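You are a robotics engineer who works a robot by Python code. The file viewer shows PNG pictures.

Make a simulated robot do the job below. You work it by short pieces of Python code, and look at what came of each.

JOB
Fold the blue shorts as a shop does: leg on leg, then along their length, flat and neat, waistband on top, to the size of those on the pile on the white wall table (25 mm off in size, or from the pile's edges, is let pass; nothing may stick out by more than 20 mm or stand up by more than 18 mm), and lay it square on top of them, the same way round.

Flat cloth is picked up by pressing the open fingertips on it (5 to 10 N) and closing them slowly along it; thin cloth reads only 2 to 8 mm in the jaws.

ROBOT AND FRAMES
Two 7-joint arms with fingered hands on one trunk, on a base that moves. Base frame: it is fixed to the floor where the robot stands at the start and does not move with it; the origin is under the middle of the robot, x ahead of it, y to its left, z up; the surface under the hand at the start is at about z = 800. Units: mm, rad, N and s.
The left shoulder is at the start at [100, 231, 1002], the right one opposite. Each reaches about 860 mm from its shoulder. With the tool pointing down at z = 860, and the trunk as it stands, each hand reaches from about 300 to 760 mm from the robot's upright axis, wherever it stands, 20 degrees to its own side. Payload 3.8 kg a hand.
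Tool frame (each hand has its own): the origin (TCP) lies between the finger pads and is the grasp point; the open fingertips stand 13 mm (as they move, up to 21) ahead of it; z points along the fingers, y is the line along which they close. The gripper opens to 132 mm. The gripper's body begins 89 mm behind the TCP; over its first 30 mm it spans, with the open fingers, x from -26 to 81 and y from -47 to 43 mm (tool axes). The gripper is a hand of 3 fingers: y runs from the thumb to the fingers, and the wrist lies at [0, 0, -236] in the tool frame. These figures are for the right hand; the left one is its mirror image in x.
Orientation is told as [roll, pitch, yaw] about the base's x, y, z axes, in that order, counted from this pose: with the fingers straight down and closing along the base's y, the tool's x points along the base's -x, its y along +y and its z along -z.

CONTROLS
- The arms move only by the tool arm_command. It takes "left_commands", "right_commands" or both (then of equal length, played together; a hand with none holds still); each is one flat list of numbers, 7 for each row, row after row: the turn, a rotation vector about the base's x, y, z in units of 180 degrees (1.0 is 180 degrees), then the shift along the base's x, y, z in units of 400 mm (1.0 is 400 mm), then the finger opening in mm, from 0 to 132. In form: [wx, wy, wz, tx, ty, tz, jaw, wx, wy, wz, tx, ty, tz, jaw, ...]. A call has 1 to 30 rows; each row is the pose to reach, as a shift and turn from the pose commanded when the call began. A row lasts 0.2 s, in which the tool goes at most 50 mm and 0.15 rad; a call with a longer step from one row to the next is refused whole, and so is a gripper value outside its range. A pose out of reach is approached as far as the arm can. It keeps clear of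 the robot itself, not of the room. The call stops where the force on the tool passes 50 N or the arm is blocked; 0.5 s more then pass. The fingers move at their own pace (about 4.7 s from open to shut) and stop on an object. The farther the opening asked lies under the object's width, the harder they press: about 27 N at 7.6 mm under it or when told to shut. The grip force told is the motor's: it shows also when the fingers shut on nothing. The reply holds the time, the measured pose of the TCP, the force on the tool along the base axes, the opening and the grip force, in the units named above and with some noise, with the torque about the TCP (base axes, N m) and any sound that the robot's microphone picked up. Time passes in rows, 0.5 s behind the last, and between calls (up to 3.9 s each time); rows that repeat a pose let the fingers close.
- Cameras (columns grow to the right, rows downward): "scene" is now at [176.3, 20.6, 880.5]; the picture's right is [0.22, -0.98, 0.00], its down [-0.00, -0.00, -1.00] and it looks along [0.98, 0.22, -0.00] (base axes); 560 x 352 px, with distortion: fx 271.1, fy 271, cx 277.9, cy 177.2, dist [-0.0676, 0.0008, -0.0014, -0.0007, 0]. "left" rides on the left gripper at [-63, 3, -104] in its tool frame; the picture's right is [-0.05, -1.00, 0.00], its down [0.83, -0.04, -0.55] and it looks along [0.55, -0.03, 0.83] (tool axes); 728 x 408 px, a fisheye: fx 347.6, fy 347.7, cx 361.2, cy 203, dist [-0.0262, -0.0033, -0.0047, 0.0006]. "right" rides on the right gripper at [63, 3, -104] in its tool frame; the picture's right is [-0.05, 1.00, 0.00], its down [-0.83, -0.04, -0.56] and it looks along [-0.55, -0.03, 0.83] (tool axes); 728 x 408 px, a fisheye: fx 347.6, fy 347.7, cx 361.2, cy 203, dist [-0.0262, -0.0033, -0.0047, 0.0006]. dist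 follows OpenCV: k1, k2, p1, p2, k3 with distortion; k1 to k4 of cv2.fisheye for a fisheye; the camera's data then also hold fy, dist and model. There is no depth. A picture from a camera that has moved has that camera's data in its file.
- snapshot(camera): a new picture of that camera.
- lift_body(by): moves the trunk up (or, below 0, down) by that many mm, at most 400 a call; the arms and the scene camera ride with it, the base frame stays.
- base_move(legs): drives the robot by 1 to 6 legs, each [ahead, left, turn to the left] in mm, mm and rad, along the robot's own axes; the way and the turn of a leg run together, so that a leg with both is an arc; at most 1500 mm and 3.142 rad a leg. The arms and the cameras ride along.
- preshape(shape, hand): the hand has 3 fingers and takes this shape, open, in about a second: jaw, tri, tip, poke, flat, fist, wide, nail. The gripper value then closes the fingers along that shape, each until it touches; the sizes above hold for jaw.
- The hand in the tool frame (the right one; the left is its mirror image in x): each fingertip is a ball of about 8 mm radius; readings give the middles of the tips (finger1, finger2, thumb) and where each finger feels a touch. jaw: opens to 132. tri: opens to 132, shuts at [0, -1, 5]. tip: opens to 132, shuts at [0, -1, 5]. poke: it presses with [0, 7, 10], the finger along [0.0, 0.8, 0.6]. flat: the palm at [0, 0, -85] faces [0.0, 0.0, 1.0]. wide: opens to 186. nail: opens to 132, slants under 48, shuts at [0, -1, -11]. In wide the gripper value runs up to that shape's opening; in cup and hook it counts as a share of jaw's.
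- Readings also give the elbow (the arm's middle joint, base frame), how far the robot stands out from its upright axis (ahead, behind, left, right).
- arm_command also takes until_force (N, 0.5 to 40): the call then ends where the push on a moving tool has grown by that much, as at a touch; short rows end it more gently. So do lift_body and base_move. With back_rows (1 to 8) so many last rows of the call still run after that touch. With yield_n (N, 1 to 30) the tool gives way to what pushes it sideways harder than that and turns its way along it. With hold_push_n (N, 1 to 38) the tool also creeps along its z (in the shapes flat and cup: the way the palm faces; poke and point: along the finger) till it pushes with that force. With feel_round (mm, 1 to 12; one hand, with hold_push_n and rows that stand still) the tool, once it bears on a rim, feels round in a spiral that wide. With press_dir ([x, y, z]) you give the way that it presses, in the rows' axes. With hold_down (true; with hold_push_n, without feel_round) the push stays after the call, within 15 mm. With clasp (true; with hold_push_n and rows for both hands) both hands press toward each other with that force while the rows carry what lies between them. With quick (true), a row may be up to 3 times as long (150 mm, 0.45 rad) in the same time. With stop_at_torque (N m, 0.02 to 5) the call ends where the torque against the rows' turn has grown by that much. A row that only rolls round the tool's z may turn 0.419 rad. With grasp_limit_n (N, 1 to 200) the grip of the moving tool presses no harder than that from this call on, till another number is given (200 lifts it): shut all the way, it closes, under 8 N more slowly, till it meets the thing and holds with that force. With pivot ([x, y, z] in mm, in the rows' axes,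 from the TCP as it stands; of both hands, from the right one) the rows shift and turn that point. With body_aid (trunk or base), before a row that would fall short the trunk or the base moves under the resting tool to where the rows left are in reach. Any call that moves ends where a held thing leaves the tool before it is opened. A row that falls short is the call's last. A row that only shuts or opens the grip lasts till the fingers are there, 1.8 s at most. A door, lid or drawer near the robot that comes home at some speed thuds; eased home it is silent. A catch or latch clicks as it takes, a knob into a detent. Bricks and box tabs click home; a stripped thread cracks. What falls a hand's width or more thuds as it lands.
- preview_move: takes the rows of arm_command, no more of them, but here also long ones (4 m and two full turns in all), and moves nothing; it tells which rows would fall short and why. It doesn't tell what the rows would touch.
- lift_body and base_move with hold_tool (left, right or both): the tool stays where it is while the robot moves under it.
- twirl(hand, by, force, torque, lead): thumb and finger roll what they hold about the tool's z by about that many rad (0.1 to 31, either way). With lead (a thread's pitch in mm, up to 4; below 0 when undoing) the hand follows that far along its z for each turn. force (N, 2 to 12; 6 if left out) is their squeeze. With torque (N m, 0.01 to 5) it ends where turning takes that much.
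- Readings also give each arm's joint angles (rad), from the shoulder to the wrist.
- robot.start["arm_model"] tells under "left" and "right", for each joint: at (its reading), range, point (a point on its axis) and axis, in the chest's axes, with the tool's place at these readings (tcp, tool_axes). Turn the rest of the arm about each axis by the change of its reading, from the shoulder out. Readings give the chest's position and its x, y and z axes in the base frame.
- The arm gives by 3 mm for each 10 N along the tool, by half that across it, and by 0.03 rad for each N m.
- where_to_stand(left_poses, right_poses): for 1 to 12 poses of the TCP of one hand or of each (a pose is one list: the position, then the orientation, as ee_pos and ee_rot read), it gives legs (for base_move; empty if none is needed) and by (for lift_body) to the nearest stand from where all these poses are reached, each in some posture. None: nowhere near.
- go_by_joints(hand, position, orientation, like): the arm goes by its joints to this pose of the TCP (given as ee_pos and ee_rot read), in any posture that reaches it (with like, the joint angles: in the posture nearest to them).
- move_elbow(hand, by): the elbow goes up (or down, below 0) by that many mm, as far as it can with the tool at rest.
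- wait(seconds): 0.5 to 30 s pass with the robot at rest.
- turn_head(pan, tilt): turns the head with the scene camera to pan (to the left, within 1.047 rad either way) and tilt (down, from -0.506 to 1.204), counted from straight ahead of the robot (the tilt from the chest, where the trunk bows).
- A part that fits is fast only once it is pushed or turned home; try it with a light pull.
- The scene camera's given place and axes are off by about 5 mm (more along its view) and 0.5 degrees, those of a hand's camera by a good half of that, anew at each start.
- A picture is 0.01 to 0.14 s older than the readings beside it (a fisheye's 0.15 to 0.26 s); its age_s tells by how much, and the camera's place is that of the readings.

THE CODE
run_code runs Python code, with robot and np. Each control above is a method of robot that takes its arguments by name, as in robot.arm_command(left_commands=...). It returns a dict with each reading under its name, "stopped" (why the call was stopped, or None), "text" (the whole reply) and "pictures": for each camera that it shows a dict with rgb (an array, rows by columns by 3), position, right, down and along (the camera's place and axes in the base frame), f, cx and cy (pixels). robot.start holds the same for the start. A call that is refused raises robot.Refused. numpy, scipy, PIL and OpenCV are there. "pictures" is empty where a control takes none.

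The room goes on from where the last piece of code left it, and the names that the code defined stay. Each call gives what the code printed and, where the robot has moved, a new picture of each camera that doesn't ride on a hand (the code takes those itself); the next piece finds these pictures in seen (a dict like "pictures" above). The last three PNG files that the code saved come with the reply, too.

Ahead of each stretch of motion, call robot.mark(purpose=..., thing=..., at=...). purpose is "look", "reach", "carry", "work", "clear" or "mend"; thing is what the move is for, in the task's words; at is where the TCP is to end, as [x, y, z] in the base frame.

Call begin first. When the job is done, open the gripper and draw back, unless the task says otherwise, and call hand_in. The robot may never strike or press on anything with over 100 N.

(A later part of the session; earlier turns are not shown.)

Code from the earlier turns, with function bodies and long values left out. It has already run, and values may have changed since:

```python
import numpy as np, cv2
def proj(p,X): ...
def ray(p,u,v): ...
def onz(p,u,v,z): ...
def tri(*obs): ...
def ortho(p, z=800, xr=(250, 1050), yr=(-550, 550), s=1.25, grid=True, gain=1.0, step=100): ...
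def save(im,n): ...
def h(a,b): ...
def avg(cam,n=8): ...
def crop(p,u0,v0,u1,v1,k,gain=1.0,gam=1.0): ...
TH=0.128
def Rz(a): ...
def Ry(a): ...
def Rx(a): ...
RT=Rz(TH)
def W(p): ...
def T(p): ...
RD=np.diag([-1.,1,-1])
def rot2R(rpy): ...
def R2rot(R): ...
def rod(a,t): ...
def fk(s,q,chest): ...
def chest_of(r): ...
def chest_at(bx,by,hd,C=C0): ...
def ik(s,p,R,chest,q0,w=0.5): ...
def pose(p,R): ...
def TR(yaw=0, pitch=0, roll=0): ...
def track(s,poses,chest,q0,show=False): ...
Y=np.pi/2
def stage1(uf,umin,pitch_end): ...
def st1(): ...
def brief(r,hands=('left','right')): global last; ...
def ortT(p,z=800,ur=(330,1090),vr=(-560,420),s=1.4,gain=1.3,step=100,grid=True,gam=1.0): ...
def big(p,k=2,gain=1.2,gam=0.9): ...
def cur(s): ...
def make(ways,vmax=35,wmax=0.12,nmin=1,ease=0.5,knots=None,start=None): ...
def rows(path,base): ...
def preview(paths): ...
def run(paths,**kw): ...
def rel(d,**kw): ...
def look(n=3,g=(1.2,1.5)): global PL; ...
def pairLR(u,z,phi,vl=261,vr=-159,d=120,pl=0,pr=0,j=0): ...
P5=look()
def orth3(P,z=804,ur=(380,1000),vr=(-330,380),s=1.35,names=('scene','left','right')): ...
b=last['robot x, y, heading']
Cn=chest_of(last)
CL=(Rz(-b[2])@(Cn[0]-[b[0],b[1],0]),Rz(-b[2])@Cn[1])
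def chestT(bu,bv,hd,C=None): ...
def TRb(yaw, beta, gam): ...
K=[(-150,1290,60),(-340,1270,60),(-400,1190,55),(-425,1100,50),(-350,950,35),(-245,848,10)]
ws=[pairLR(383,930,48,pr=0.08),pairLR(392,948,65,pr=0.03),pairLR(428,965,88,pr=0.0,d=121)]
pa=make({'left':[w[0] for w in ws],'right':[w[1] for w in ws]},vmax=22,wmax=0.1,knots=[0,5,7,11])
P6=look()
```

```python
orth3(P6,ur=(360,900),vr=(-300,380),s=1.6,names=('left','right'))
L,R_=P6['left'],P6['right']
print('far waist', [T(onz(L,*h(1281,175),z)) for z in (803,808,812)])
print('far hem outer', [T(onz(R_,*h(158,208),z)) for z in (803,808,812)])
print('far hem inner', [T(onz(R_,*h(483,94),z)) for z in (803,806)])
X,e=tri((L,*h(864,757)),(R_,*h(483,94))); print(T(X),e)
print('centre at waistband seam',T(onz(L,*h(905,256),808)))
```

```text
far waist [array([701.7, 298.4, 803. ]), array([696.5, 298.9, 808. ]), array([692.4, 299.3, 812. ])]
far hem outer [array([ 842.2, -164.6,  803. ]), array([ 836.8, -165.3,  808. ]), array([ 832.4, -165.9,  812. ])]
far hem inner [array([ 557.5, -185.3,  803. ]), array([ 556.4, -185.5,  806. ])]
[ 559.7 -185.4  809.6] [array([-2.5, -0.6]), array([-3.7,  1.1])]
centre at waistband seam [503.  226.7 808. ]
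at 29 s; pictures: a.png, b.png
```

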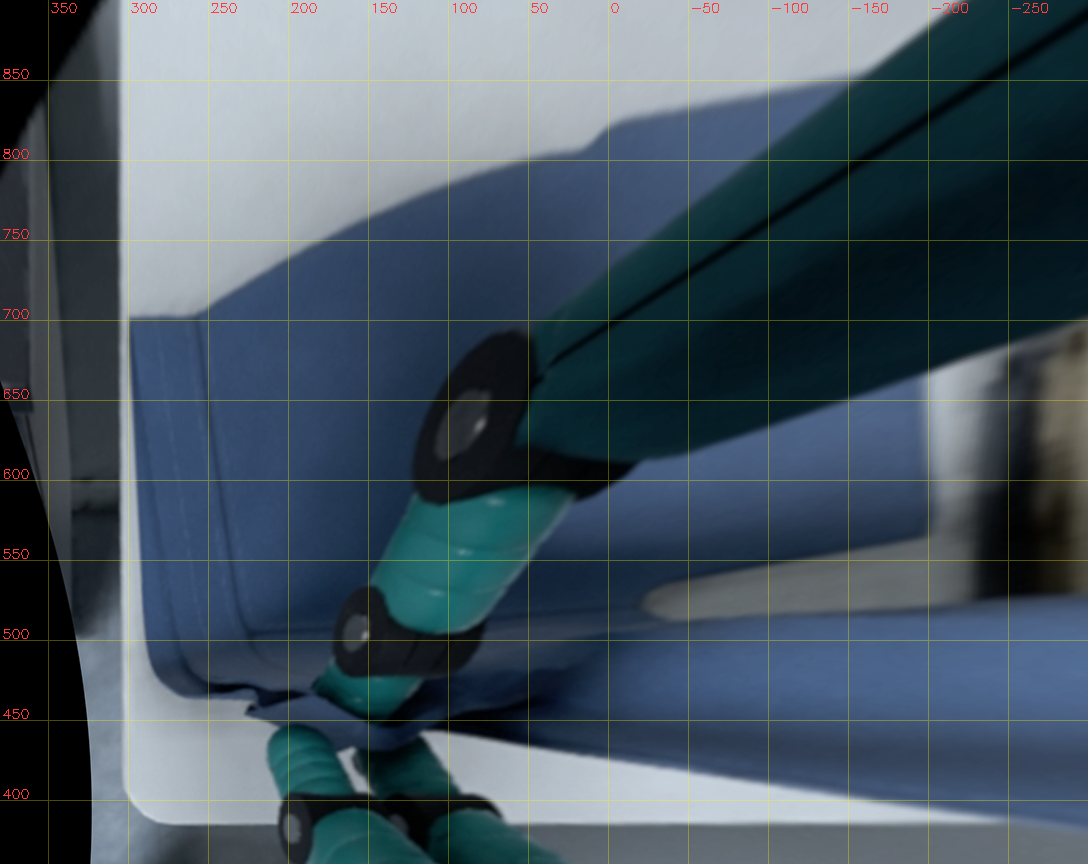

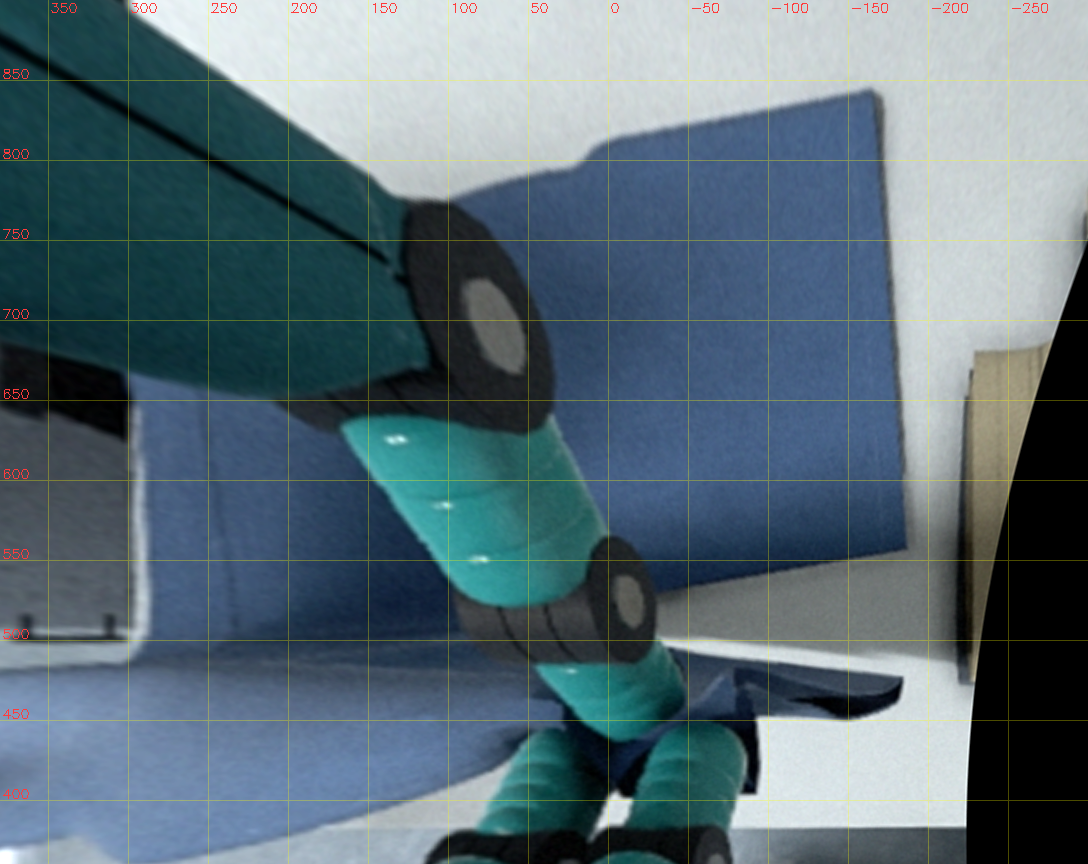

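```python
def ortV(p,v,ur=(-300,600),zr=(0,1300),s=0.7,gain=1.5):
    us=np.arange(ur[0],ur[1],1/s); zs=np.arange(zr[1],zr[0],-1/s)
    U,Z=np.meshgrid(us,zs); X=np.stack([U,np.full_like(U,v),Z],-1)@RT.T
    uv=proj(p,X).astype(np.float32); im=cv2.remap(p['rgb'],uv[...,0],uv[...,1],cv2.INTER_CUBIC)
    im=np.clip(im*float(gain),0,255).astype(np.uint8)
    for u in range(int(np.ceil(ur[0]/100))*100,ur[1],100):
        c=int((u-ur[0])*s); cv2.line(im,(c,0),(c,im.shape[0]),(200,200,0),1); cv2.putText(im,str(u),(c+2,12),0,0.45,(255,60,60),1)
    for z in range(int(np.ceil(zr[0]/100))*100,zr[1],100):
        c=int((zr[1]-z)*s); cv2.line(im,(0,c),(im.shape[1],c),(200,200,0),1); cv2.putText(im,str(z),(2,c-2),0,0.45,(255,60,60),1)
    return im
save(ortV(P6['right'],140),'a.png')
for bu,bv,hd in [(200,130,0.15),(215,115,0.2),(230,130,0.1),(200,100,0.25)]:
    ch=chestT(bu,bv,hd); print(bu,bv,hd)
    for pt in (0.2,0.3):
        o=track('right',[(W([700,-140,1020]),TR(Y,0)),(W([823,-136,832]),TR(Y+0.06,pt))],ch,last['right_joint angles']); print('  R',pt,'err %.1f'%o[-1][1],'q4 %.2f'%o[-1][0][3])
    o=track('left',[(W([600,270,940]),TR(Y,0.1)),(W([685,275,832]),TR(Y+0.06,0.45))],ch,last['left_joint angles']); print('  L err %.1f'%o[-1][1],'q4 %.2f'%o[-1][0][3],T(o[-1][3][3]),T(o[-1][3][5]))
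```

```text
200 130 0.15
  R 0.2 err 0.0 q4 0.69
  R 0.3 err 1.6 q4 0.19
  L err 0.0 q4 0.71 [ 531.7  383.7 1154.3] [ 787.8  275.1 1044.7]
215 115 0.2
  R 0.2 err 0.0 q4 0.96
  R 0.3 err 0.0 q4 0.73
  L err 0.0 q4 0.77 [ 534.   383.9 1159.4] [ 787.8  275.1 1044.7]
230 130 0.1
  R 0.2 err 0.0 q4 0.89
  R 0.3 err 0.0 q4 0.62
  L err 0.0 q4 1.08 [ 570.8  423.  1187.6] [ 787.8  275.1 1044.7]
200 100 0.25
  R 0.2 err 0.0 q4 0.93
  R 0.3 err 0.0 q4 0.68
  L err 0.0 q4 0.32 [ 502.7  323.9 1120.5] [ 787.8  275.1 1044.7]
at 29 s; pictures: a.png
```

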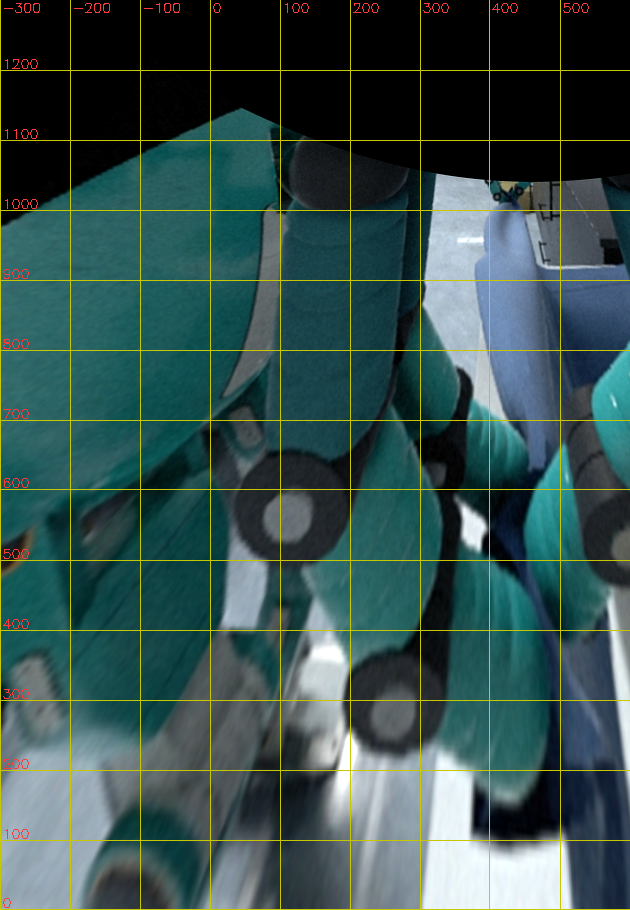

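```python
robot.mark(purpose='work',thing='blue shorts: fold leg on leg',at=W([590,286,965]).tolist())
r=robot.base_move(legs=[[182,-61,0.17]]); brief(r)
P7=look()
```

```text
t 30.9 stopped None
  left T [593.  283.8 965.3] z_ax [-0.01, 0.0, -1.0] y_ax [-0.99, -0.17, 0.0] F [ 0.1 -1.2 -0.6] gap 0.0 grip 26.9 elb [ 447.1  489.8 1359. ]
     q [2.32, 0.87, -2.08, 1.95, -1.1, 0.97, 1.23] tips [[-11.9, 3.8, 5.0], [11.7, 3.7, 5.0], [-0.7, -9.0, 3.4]]
  right T [ 660.3 -130.9 1086.1] z_ax [0.0, -0.0, -1.0] y_ax [-0.98, -0.17, 0.0] F [ 0.1  1.3 -1.1] gap 0.8 grip 27.3 elb [ 458.1 -349.4 1306.1]
     q [2.1, 1.6, -1.62, 1.94, -1.18, 1.59, 0.74] tips [[12.3, 1.7, 4.9], [-11.6, 2.0, 4.1], [-0.6, -12.8, 2.8]]
  base T [206.8 120. ] 0.167 chest [ 203.3  119.8 1166.5] pitch 0.217 out [470.0, 280.0, 400.0, 580.0] trunk [-461.0, 20.0]
at 33 s; pictures: scene, a.png, b.png, c.png
```

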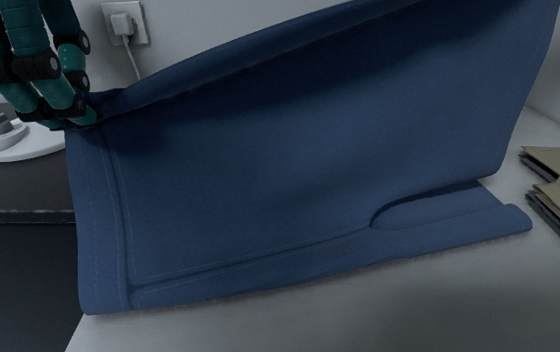

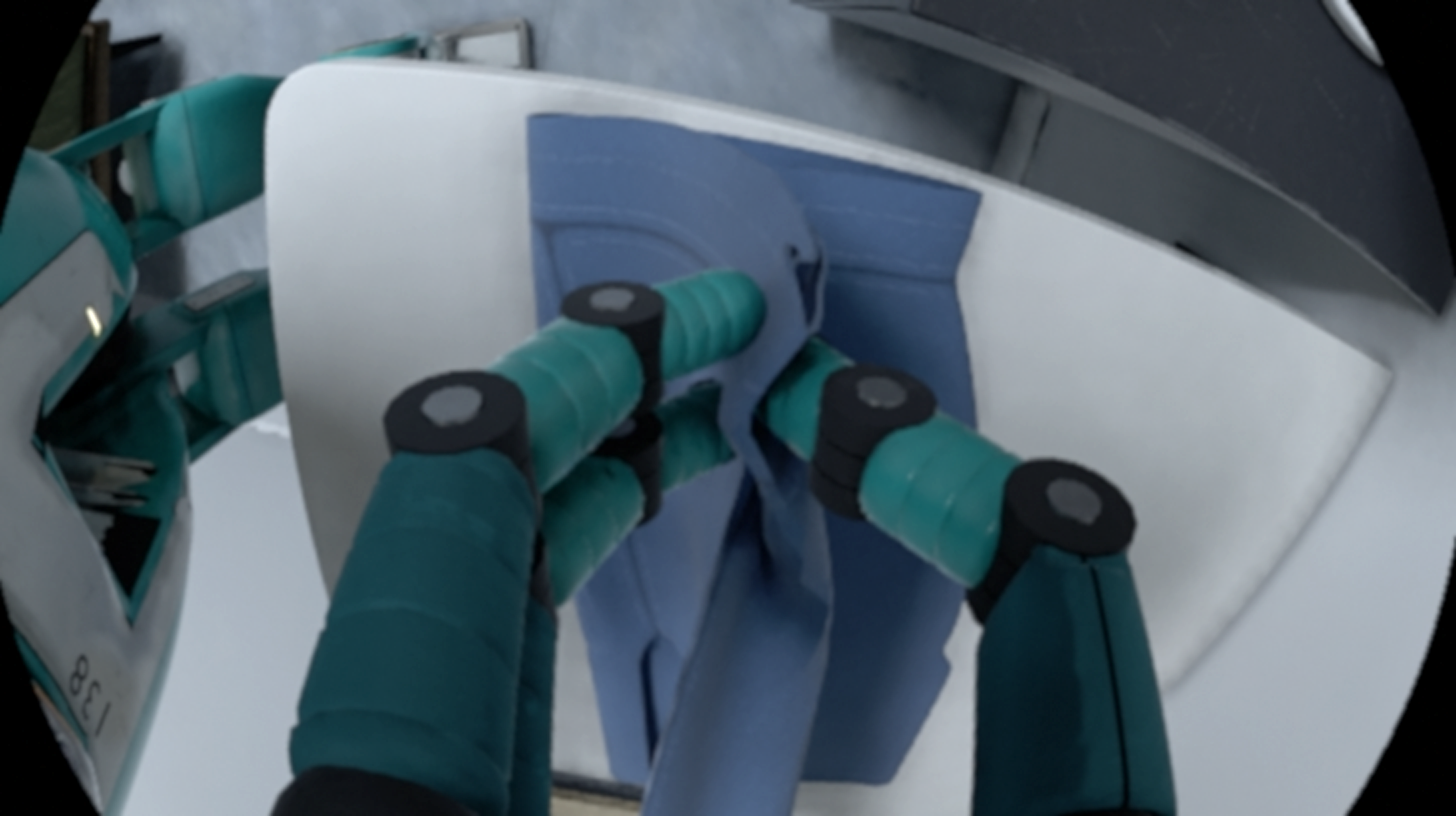

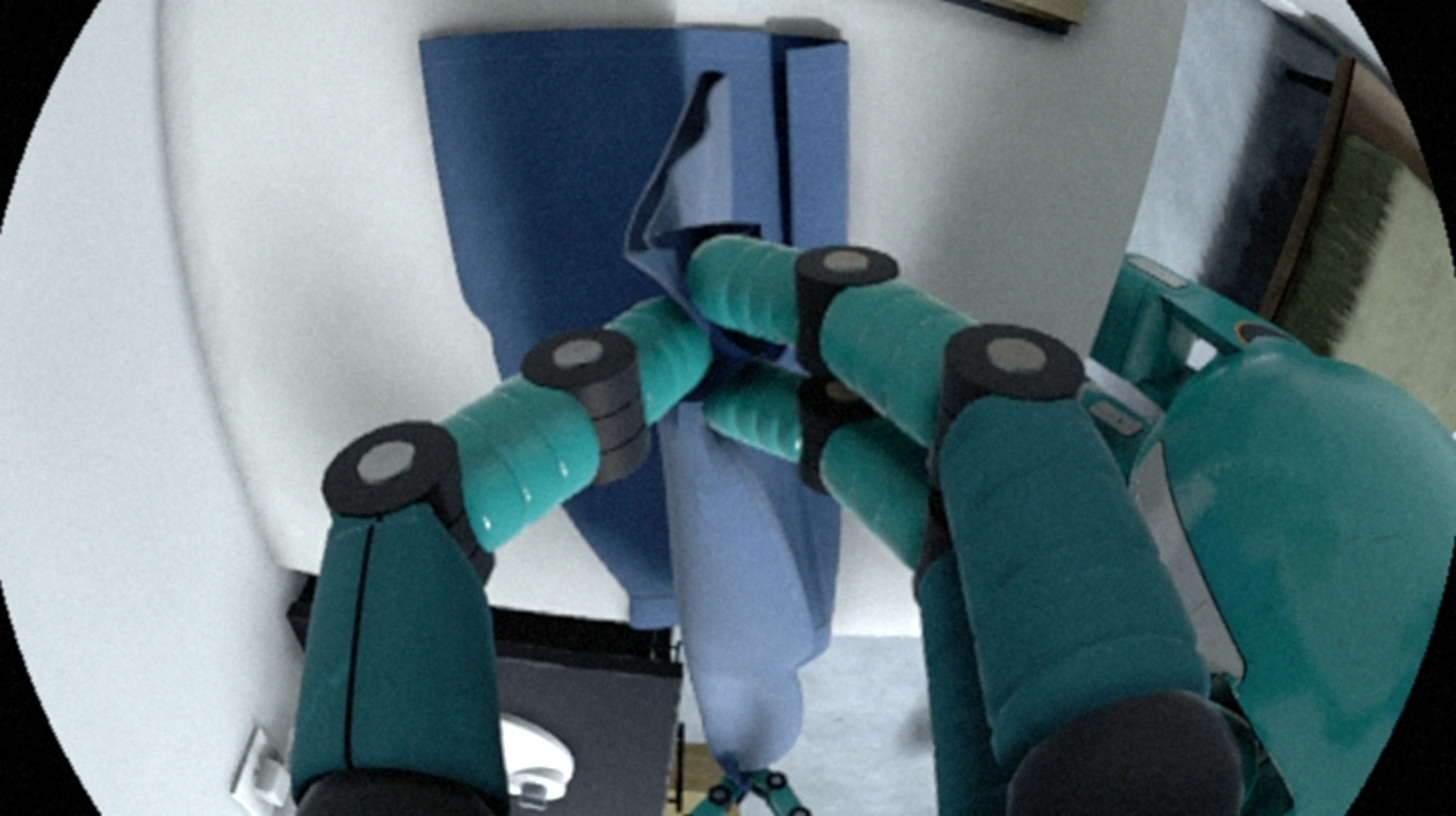

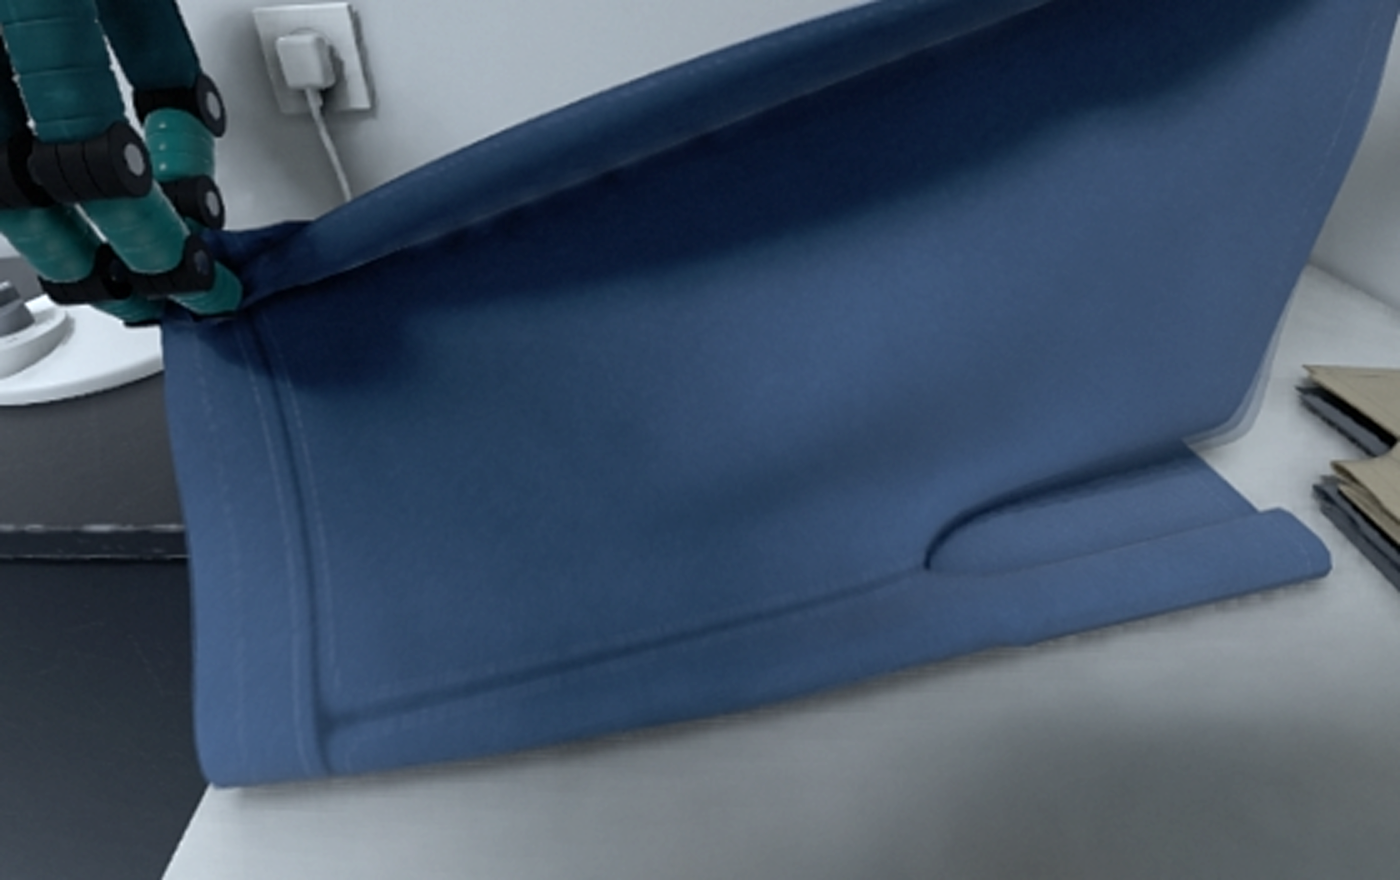

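```python
P7={c:avg(c,3) for c in ['scene','left','right']}
orth3(P7,z=808,ur=(420,900),vr=(-260,350),s=1.9)
S=P7['scene']
def hs(a,b,k=2.5): return (a+0.5)/k-0.5,(b+0.5)/k-0.5
for n,q,z in [('fold waist',(215,785),805),('fold hem',(1328,573),806),('seam at waistband',(328,722),815),('crotch',(928,568),815),('far inner hem flap',(1258,511),812)]:
    print(n,T(onz(S,*hs(*q),z)))
print('near inner hem',[ (T(X),e) for X,e in [tri((S,*hs(1240,420)),(P7['right'],*h(725,75)))]])
```

```text
fold waist [516.8 297.5 805. ]
fold hem [ 597.8 -172.   806. ]
seam at waistband [535.7 260.6 815. ]
crotch [604.2  26.7 815. ]
far inner hem flap [ 636.7 -159.2  812. ]
near inner hem [(array([ 665.8, -155.5,  846.9]), [array([2.3, 1. ]), array([-2.4,  1.6])])]
at 33 s; pictures: a.png, b.png, c.png
```

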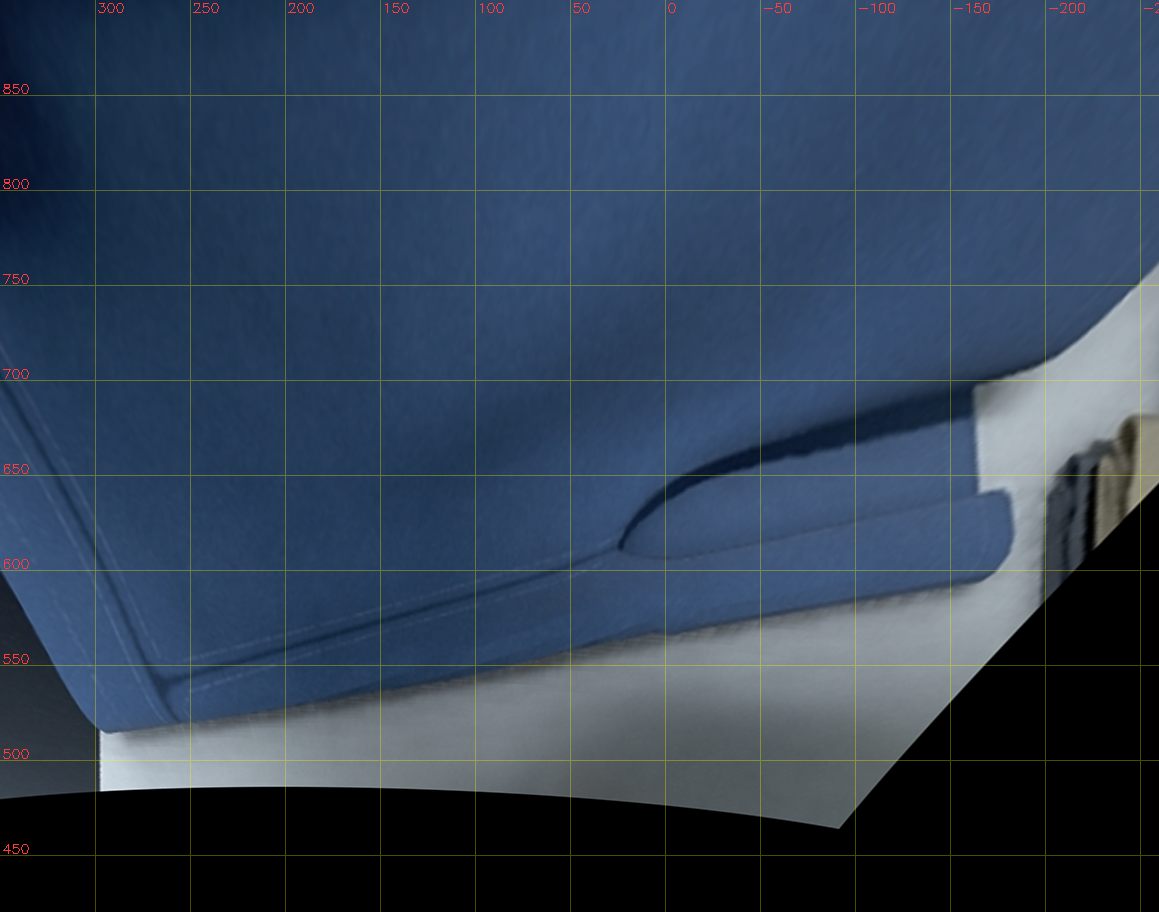

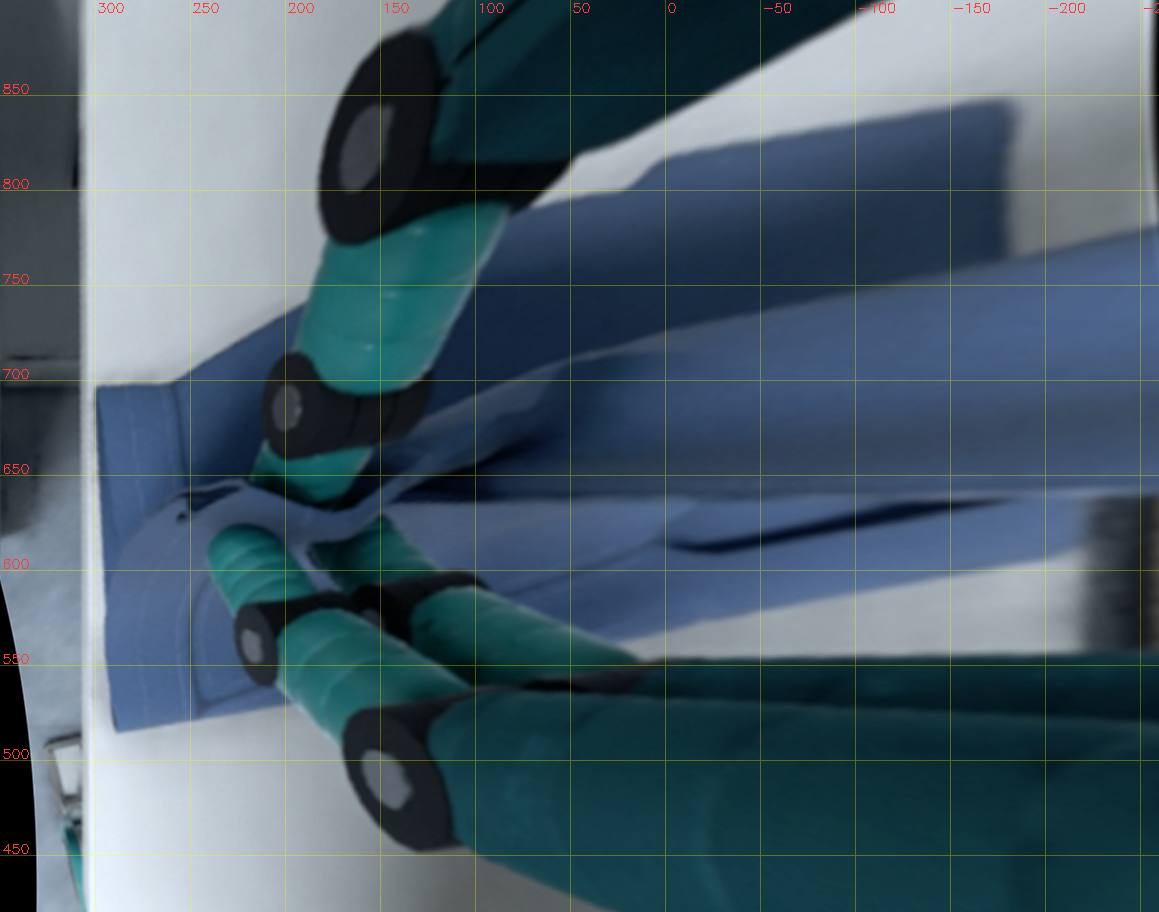

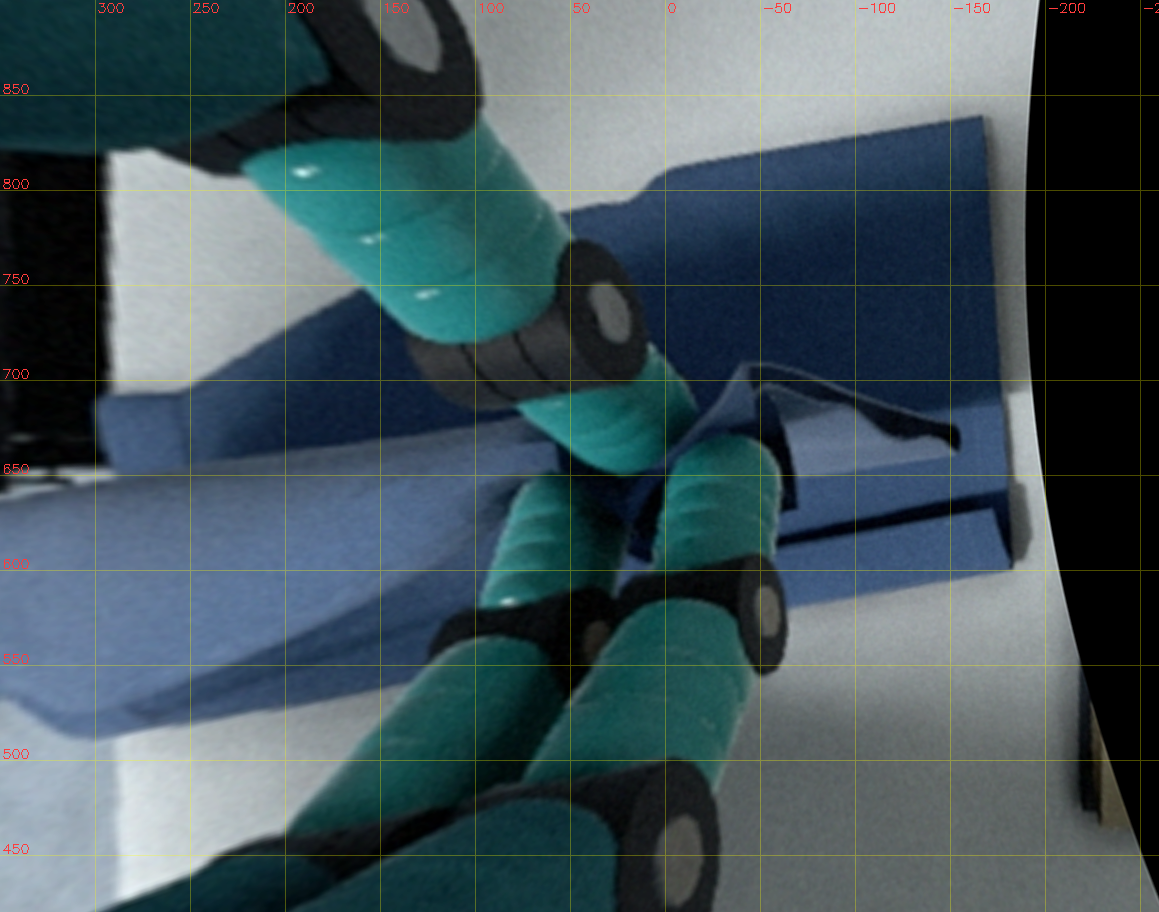

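```python
robot.mark(purpose='mend',thing='blue shorts: roll the fold back to the centre seam',at=W([480,268,953]).tolist())
def Q(u,v,z,yaw=0.06,pitch=0,j=0): return (W([u,v,z]),RT@Rz(yaw)@Ry(pitch)@Rz(Y)@RD,j)
pa=make({'left':[Q(538,280,982,0.14),Q(497,272,972,0.09),Q(480,268,953)],'right':[Q(592,-123,1135,0.14),Q(535,-136,1118,0.09),Q(488,-149,1074)]},vmax=20,wmax=0.1)
print([round(float(np.linalg.norm(a[0]-b[0])),1) for a,b in zip(pa['left'],pa['right'])])
t=robot.preview_move(**{s+'_commands':rows(p,cur(s)) for s,p in pa.items()})['text']; print(t)
if 'every row is in reach' in t:
    r=run(pa); P8=look()
```

```text
[437.7, 438.3, 438.6, 438.4, 437.5, 435.4, 433.1, 433.2, 434.4, 435.0, 435.0, 434.7, 434.4, 434.3, 434.3]
every row is in reach
left fingertips at the last pose, as now bent (base frame): [[436.0, 338.0, 948.0], [441.0, 315.0, 948.0], [451.0, 329.0, 950.0]]
right fingertips at the last pose, as now bent (base frame): [[505.0, -97.0, 1070.0], [499.0, -74.0, 1070.0], [515.0, -83.0, 1071.0]]
t 37.8 stopped None
  left T [480.7 267.8 953. ] z_ax [0.0, 0.0, -1.0] y_ax [-1.0, -0.07, -0.0] F [-0.3 -1.  -0.5] gap 0.0 grip 27.7 elb [ 428.7  487.3 1384.9]
     q [2.43, 0.89, -2.1, 2.37, -1.29, 0.82, 1.53] tips [[-11.9, 3.8, 5.0], [11.7, 3.7, 5.0], [-0.7, -9.0, 3.4]]
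  right T [ 489.3 -149.  1074. ] z_ax [0.0, 0.0, -1.0] y_ax [-1.0, -0.06, -0.0] F [ 0.4  1.  -0.5] gap 0.8 grip 26.5 elb [ 325.7 -399.8 1306.1]
     q [1.28, 2.07, -0.62, 2.51, -0.95, 1.53, 1.01] tips [[12.3, 1.7, 4.9], [-11.6, 2.0, 4.1], [-0.6, -12.8, 2.8]]
  base T [207. 120.] 0.167 chest [ 204.2  120.  1166.3] pitch 0.218 out [360.0, 280.0, 400.0, 610.0] trunk [-461.0, 20.0]
   ["left joints allow a turn about the tool's z of: [4.538, -2.094]", "right joints allow a turn about the tool's z of: [2.269, -4.014]"]
at 39 s; pictures: scene, a.png, b.png, c.png
```

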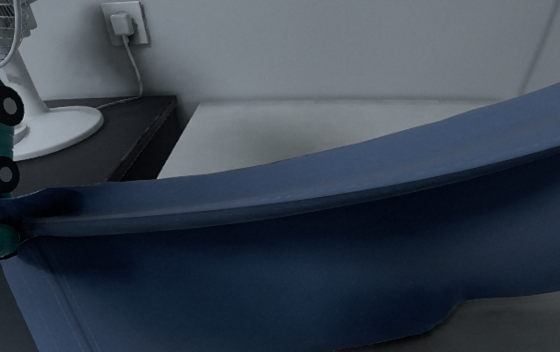

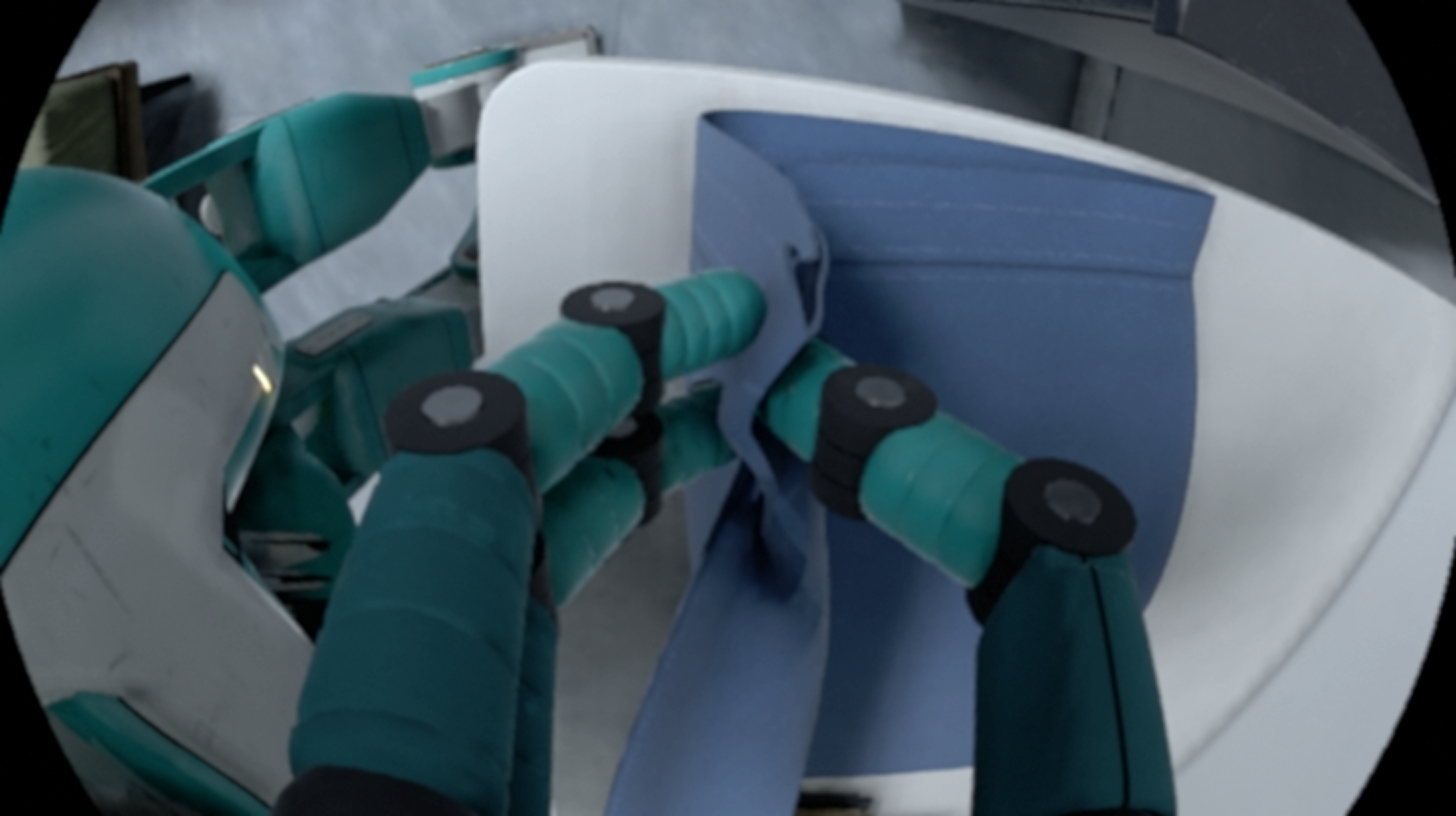

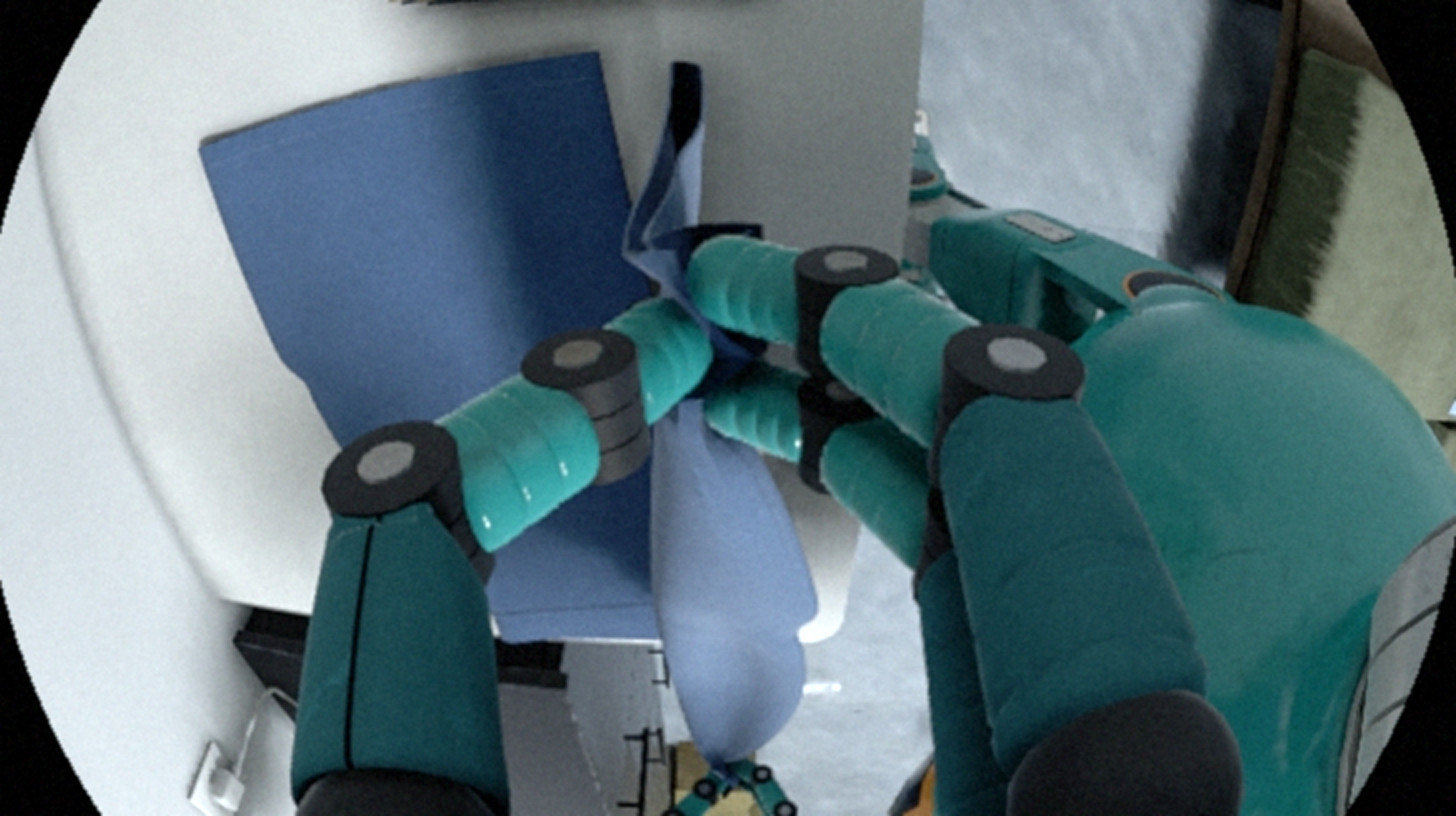

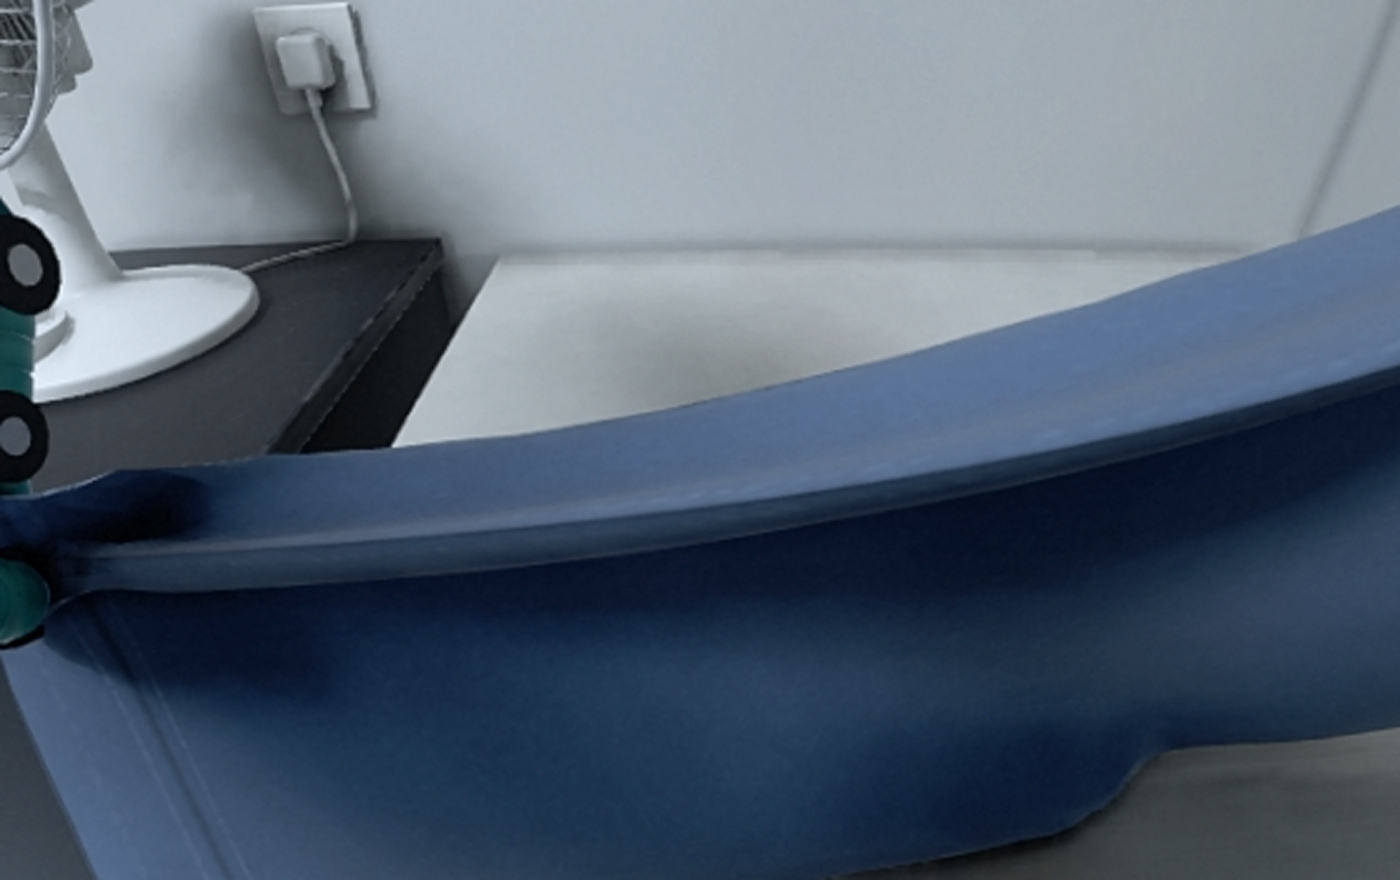

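```python
robot.mark(purpose='work',thing='blue shorts: fold leg on leg',at=W([800,-138,830]).tolist())
pa=make({'left':[Q(530,269,932,pitch=0.08),Q(595,272,880,pitch=0.3),Q(645,274,850,pitch=0.5)],
         'right':[Q(560,-147,1047,pitch=0.03),Q(665,-144,945,pitch=0.15),Q(770,-140,858,pitch=0.3)]},vmax=24,wmax=0.1)
print([round(float(np.linalg.norm(a[0]-b[0])),1) for a,b in zip(pa['left'],pa['right'])])
t=robot.preview_move(**{s+'_commands':rows(p,cur(s)) for s,p in pa.items()})['text']; print(t)
ch=chest_of(last)
for s in pa: o=track(s,[(p,R) for p,R,j in pa[s][::3]+pa[s][-1:]],ch,last[s+'_joint angles'],True)
```

```text
[434.0, 433.8, 433.6, 433.2, 432.8, 432.2, 431.3, 430.2, 429.1, 428.0, 427.2, 426.8, 426.8, 427.0, 427.6, 428.4, 429.4, 430.4, 431.5, 432.5]
every row is in reach
left fingertips at the last pose, as now bent (base frame): [[596.0, 365.0, 847.0], [601.0, 341.0, 847.0], [611.0, 356.0, 843.0]]
right fingertips at the last pose, as now bent (base frame): [[781.0, -53.0, 854.0], [775.0, -30.0, 854.0], [791.0, -39.0, 851.0]]
left [487.9 268.  950.4] err 0.0 0.00 [2.41, 0.89, -2.1, 2.34, -1.27, 0.83, 1.5] elb [ 432.2  487.9 1381. ] wr [ 489.9  268.1 1186.7]
left [516.8 268.6 938.8] err 0.0 0.00 [2.33, 0.87, -2.08, 2.2, -1.2, 0.88, 1.35] elb [ 447.4  488.6 1360.8] wr [ 529.4  269.4 1174.7]
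left [548.2 269.7 919.6] err 0.0 0.00 [2.22, 0.82, -2.05, 2.01, -1.11, 0.95, 1.18] elb [ 467.7  485.9 1330.5] wr [ 578.6  271.6 1154. ]
left [577.7 271.2 893.8] err 0.0 0.00 [2.09, 0.75, -2.02, 1.78, -1.0, 1.06, 1.0] elb [ 489.7  477.2 1290.9] wr [ 632.5  274.5 1123.7]
left [604.8 272.4 873.5] err 0.0 0.00 [1.98, 0.66, -1.98, 1.52, -0.92, 1.19, 0.84] elb [ 507.   461.8 1252.7] wr [ 682.8  277.1 1096.5]
left [626.8 273.3 859.7] err 0.0 0.00 [1.9, 0.57, -1.96, 1.28, -0.85, 1.33, 0.71] elb [ 518.8  442.  1219.9] wr [ 723.6  279.2 1075.1]
left [641.7 273.9 851.6] err 0.0 0.00 [1.84, 0.49, -1.94, 1.08, -0.82, 1.45, 0.62] elb [ 525.4  422.5 1194.7] wr [ 751.8  280.5 1060.6]
left [645. 274. 850.] err 0.0 0.00 [1.83, 0.47, -1.94, 1.03, -0.81, 1.47, 0.6] elb [ 526.6  417.1 1188.5] wr [ 758.2  280.8 1057.3]
right [ 499.4 -148.7 1071.4] err 0.0 0.00 [1.27, 2.03, -0.62, 2.48, -0.98, 1.54, 1.02] elb [ 337.9 -400.6 1300. ] wr [ 499.6 -149.1 1307.7]
right [ 540.3 -147.6 1056.8] err 0.0 0.00 [1.24, 1.87, -0.67, 2.37, -1.1, 1.6, 1.03] elb [ 384.4 -399.2 1272.8] wr [ 544.7 -147.5 1293.1]
right [ 587.8 -146.2 1026.7] err 0.0 0.00 [1.22, 1.7, -0.74, 2.22, -1.24, 1.65, 1.0] elb [ 429.6 -389.9 1239.2] wr [ 600.2 -145.4 1262.7]
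right [ 634.7 -144.9  976.3] err 0.0 0.00 [1.2, 1.53, -0.84, 2.02, -1.37, 1.66, 0.92] elb [ 469.2 -373.  1200.4] wr [ 660.5 -143.4 1211.2]
right [ 683.5 -143.4  928.7] err 0.0 0.00 [1.2, 1.35, -0.93, 1.76, -1.46, 1.68, 0.8] elb [ 505.8 -345.1 1164.4] wr [ 724.3 -141.  1161.4]
right [ 728.4 -141.7  890.9] err 0.0 0.00 [1.24, 1.18, -1.0, 1.46, -1.52, 1.71, 0.65] elb [ 537.9 -307.9 1137.7] wr [ 783.7 -138.4 1120.6]
right [ 762.  -140.3  864.2] err 0.0 0.00 [1.29, 1.03, -1.04, 1.17, -1.56, 1.73, 0.5] elb [ 562.3 -268.4 1121.5] wr [ 828.9 -136.4 1090.8]
right [ 770. -140.  858.] err 0.0 0.00 [1.31, 0.99, -1.06, 1.08, -1.57, 1.74, 0.46] elb [ 568.2 -256.6 1118.1] wr [ 839.7 -135.9 1083.8]
at 39 s; pictures: scene
```

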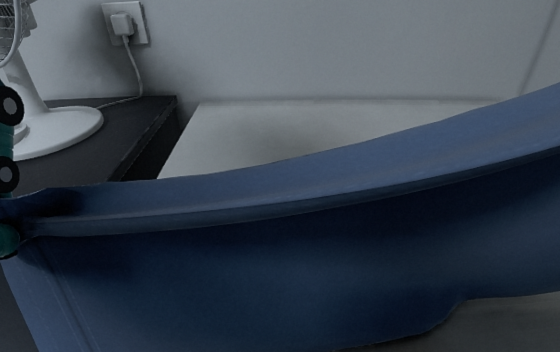

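```python
pa=make({'left':[Q(530,269,930,pitch=0.08),Q(580,272,887,pitch=0.26),Q(618,274,860,pitch=0.42)],
         'right':[Q(560,-147,1045,pitch=0.03),Q(650,-144,957,pitch=0.14),Q(728,-141,885,pitch=0.26)]},vmax=24,wmax=0.1)
r=run(pa); P9=look()
```

```text
t 42.3 stopped None
  left T [617.9 273.4 859.1] z_ax [-0.41, -0.02, -0.91] y_ax [-0.91, -0.05, 0.41] F [ 0.  -0.7 -0.2] gap 0.0 grip 26.9 elb [ 517.3  445.7 1225.1]
     q [1.91, 0.58, -1.97, 1.33, -0.85, 1.3, 0.72] tips [[-11.9, 3.8, 5.0], [11.7, 3.7, 5.0], [-0.7, -9.0, 3.4]]
  right T [ 727.1 -140.7  884.8] z_ax [-0.26, -0.02, -0.97] y_ax [-0.96, -0.06, 0.26] F [-0.1  0.9 -0.3] gap 0.8 grip 27.3 elb [ 539.8 -302.2 1125.8]
     q [1.21, 1.14, -0.95, 1.43, -1.55, 1.76, 0.64] tips [[12.3, 1.7, 4.9], [-11.6, 2.0, 4.1], [-0.3, -10.5, 3.3]]
  base T [207. 120.] 0.167 chest [ 204.2  119.9 1166.4] pitch 0.218 out [590.0, 280.0, 350.0, 540.0] trunk [-461.0, 20.0]
   ["left joints allow a turn about the tool's z of: [3.84, -2.618]", "right joints allow a turn about the tool's z of: [2.269, -3.491]"]
at 43 s; pictures: scene, a.png, b.png, c.png
```

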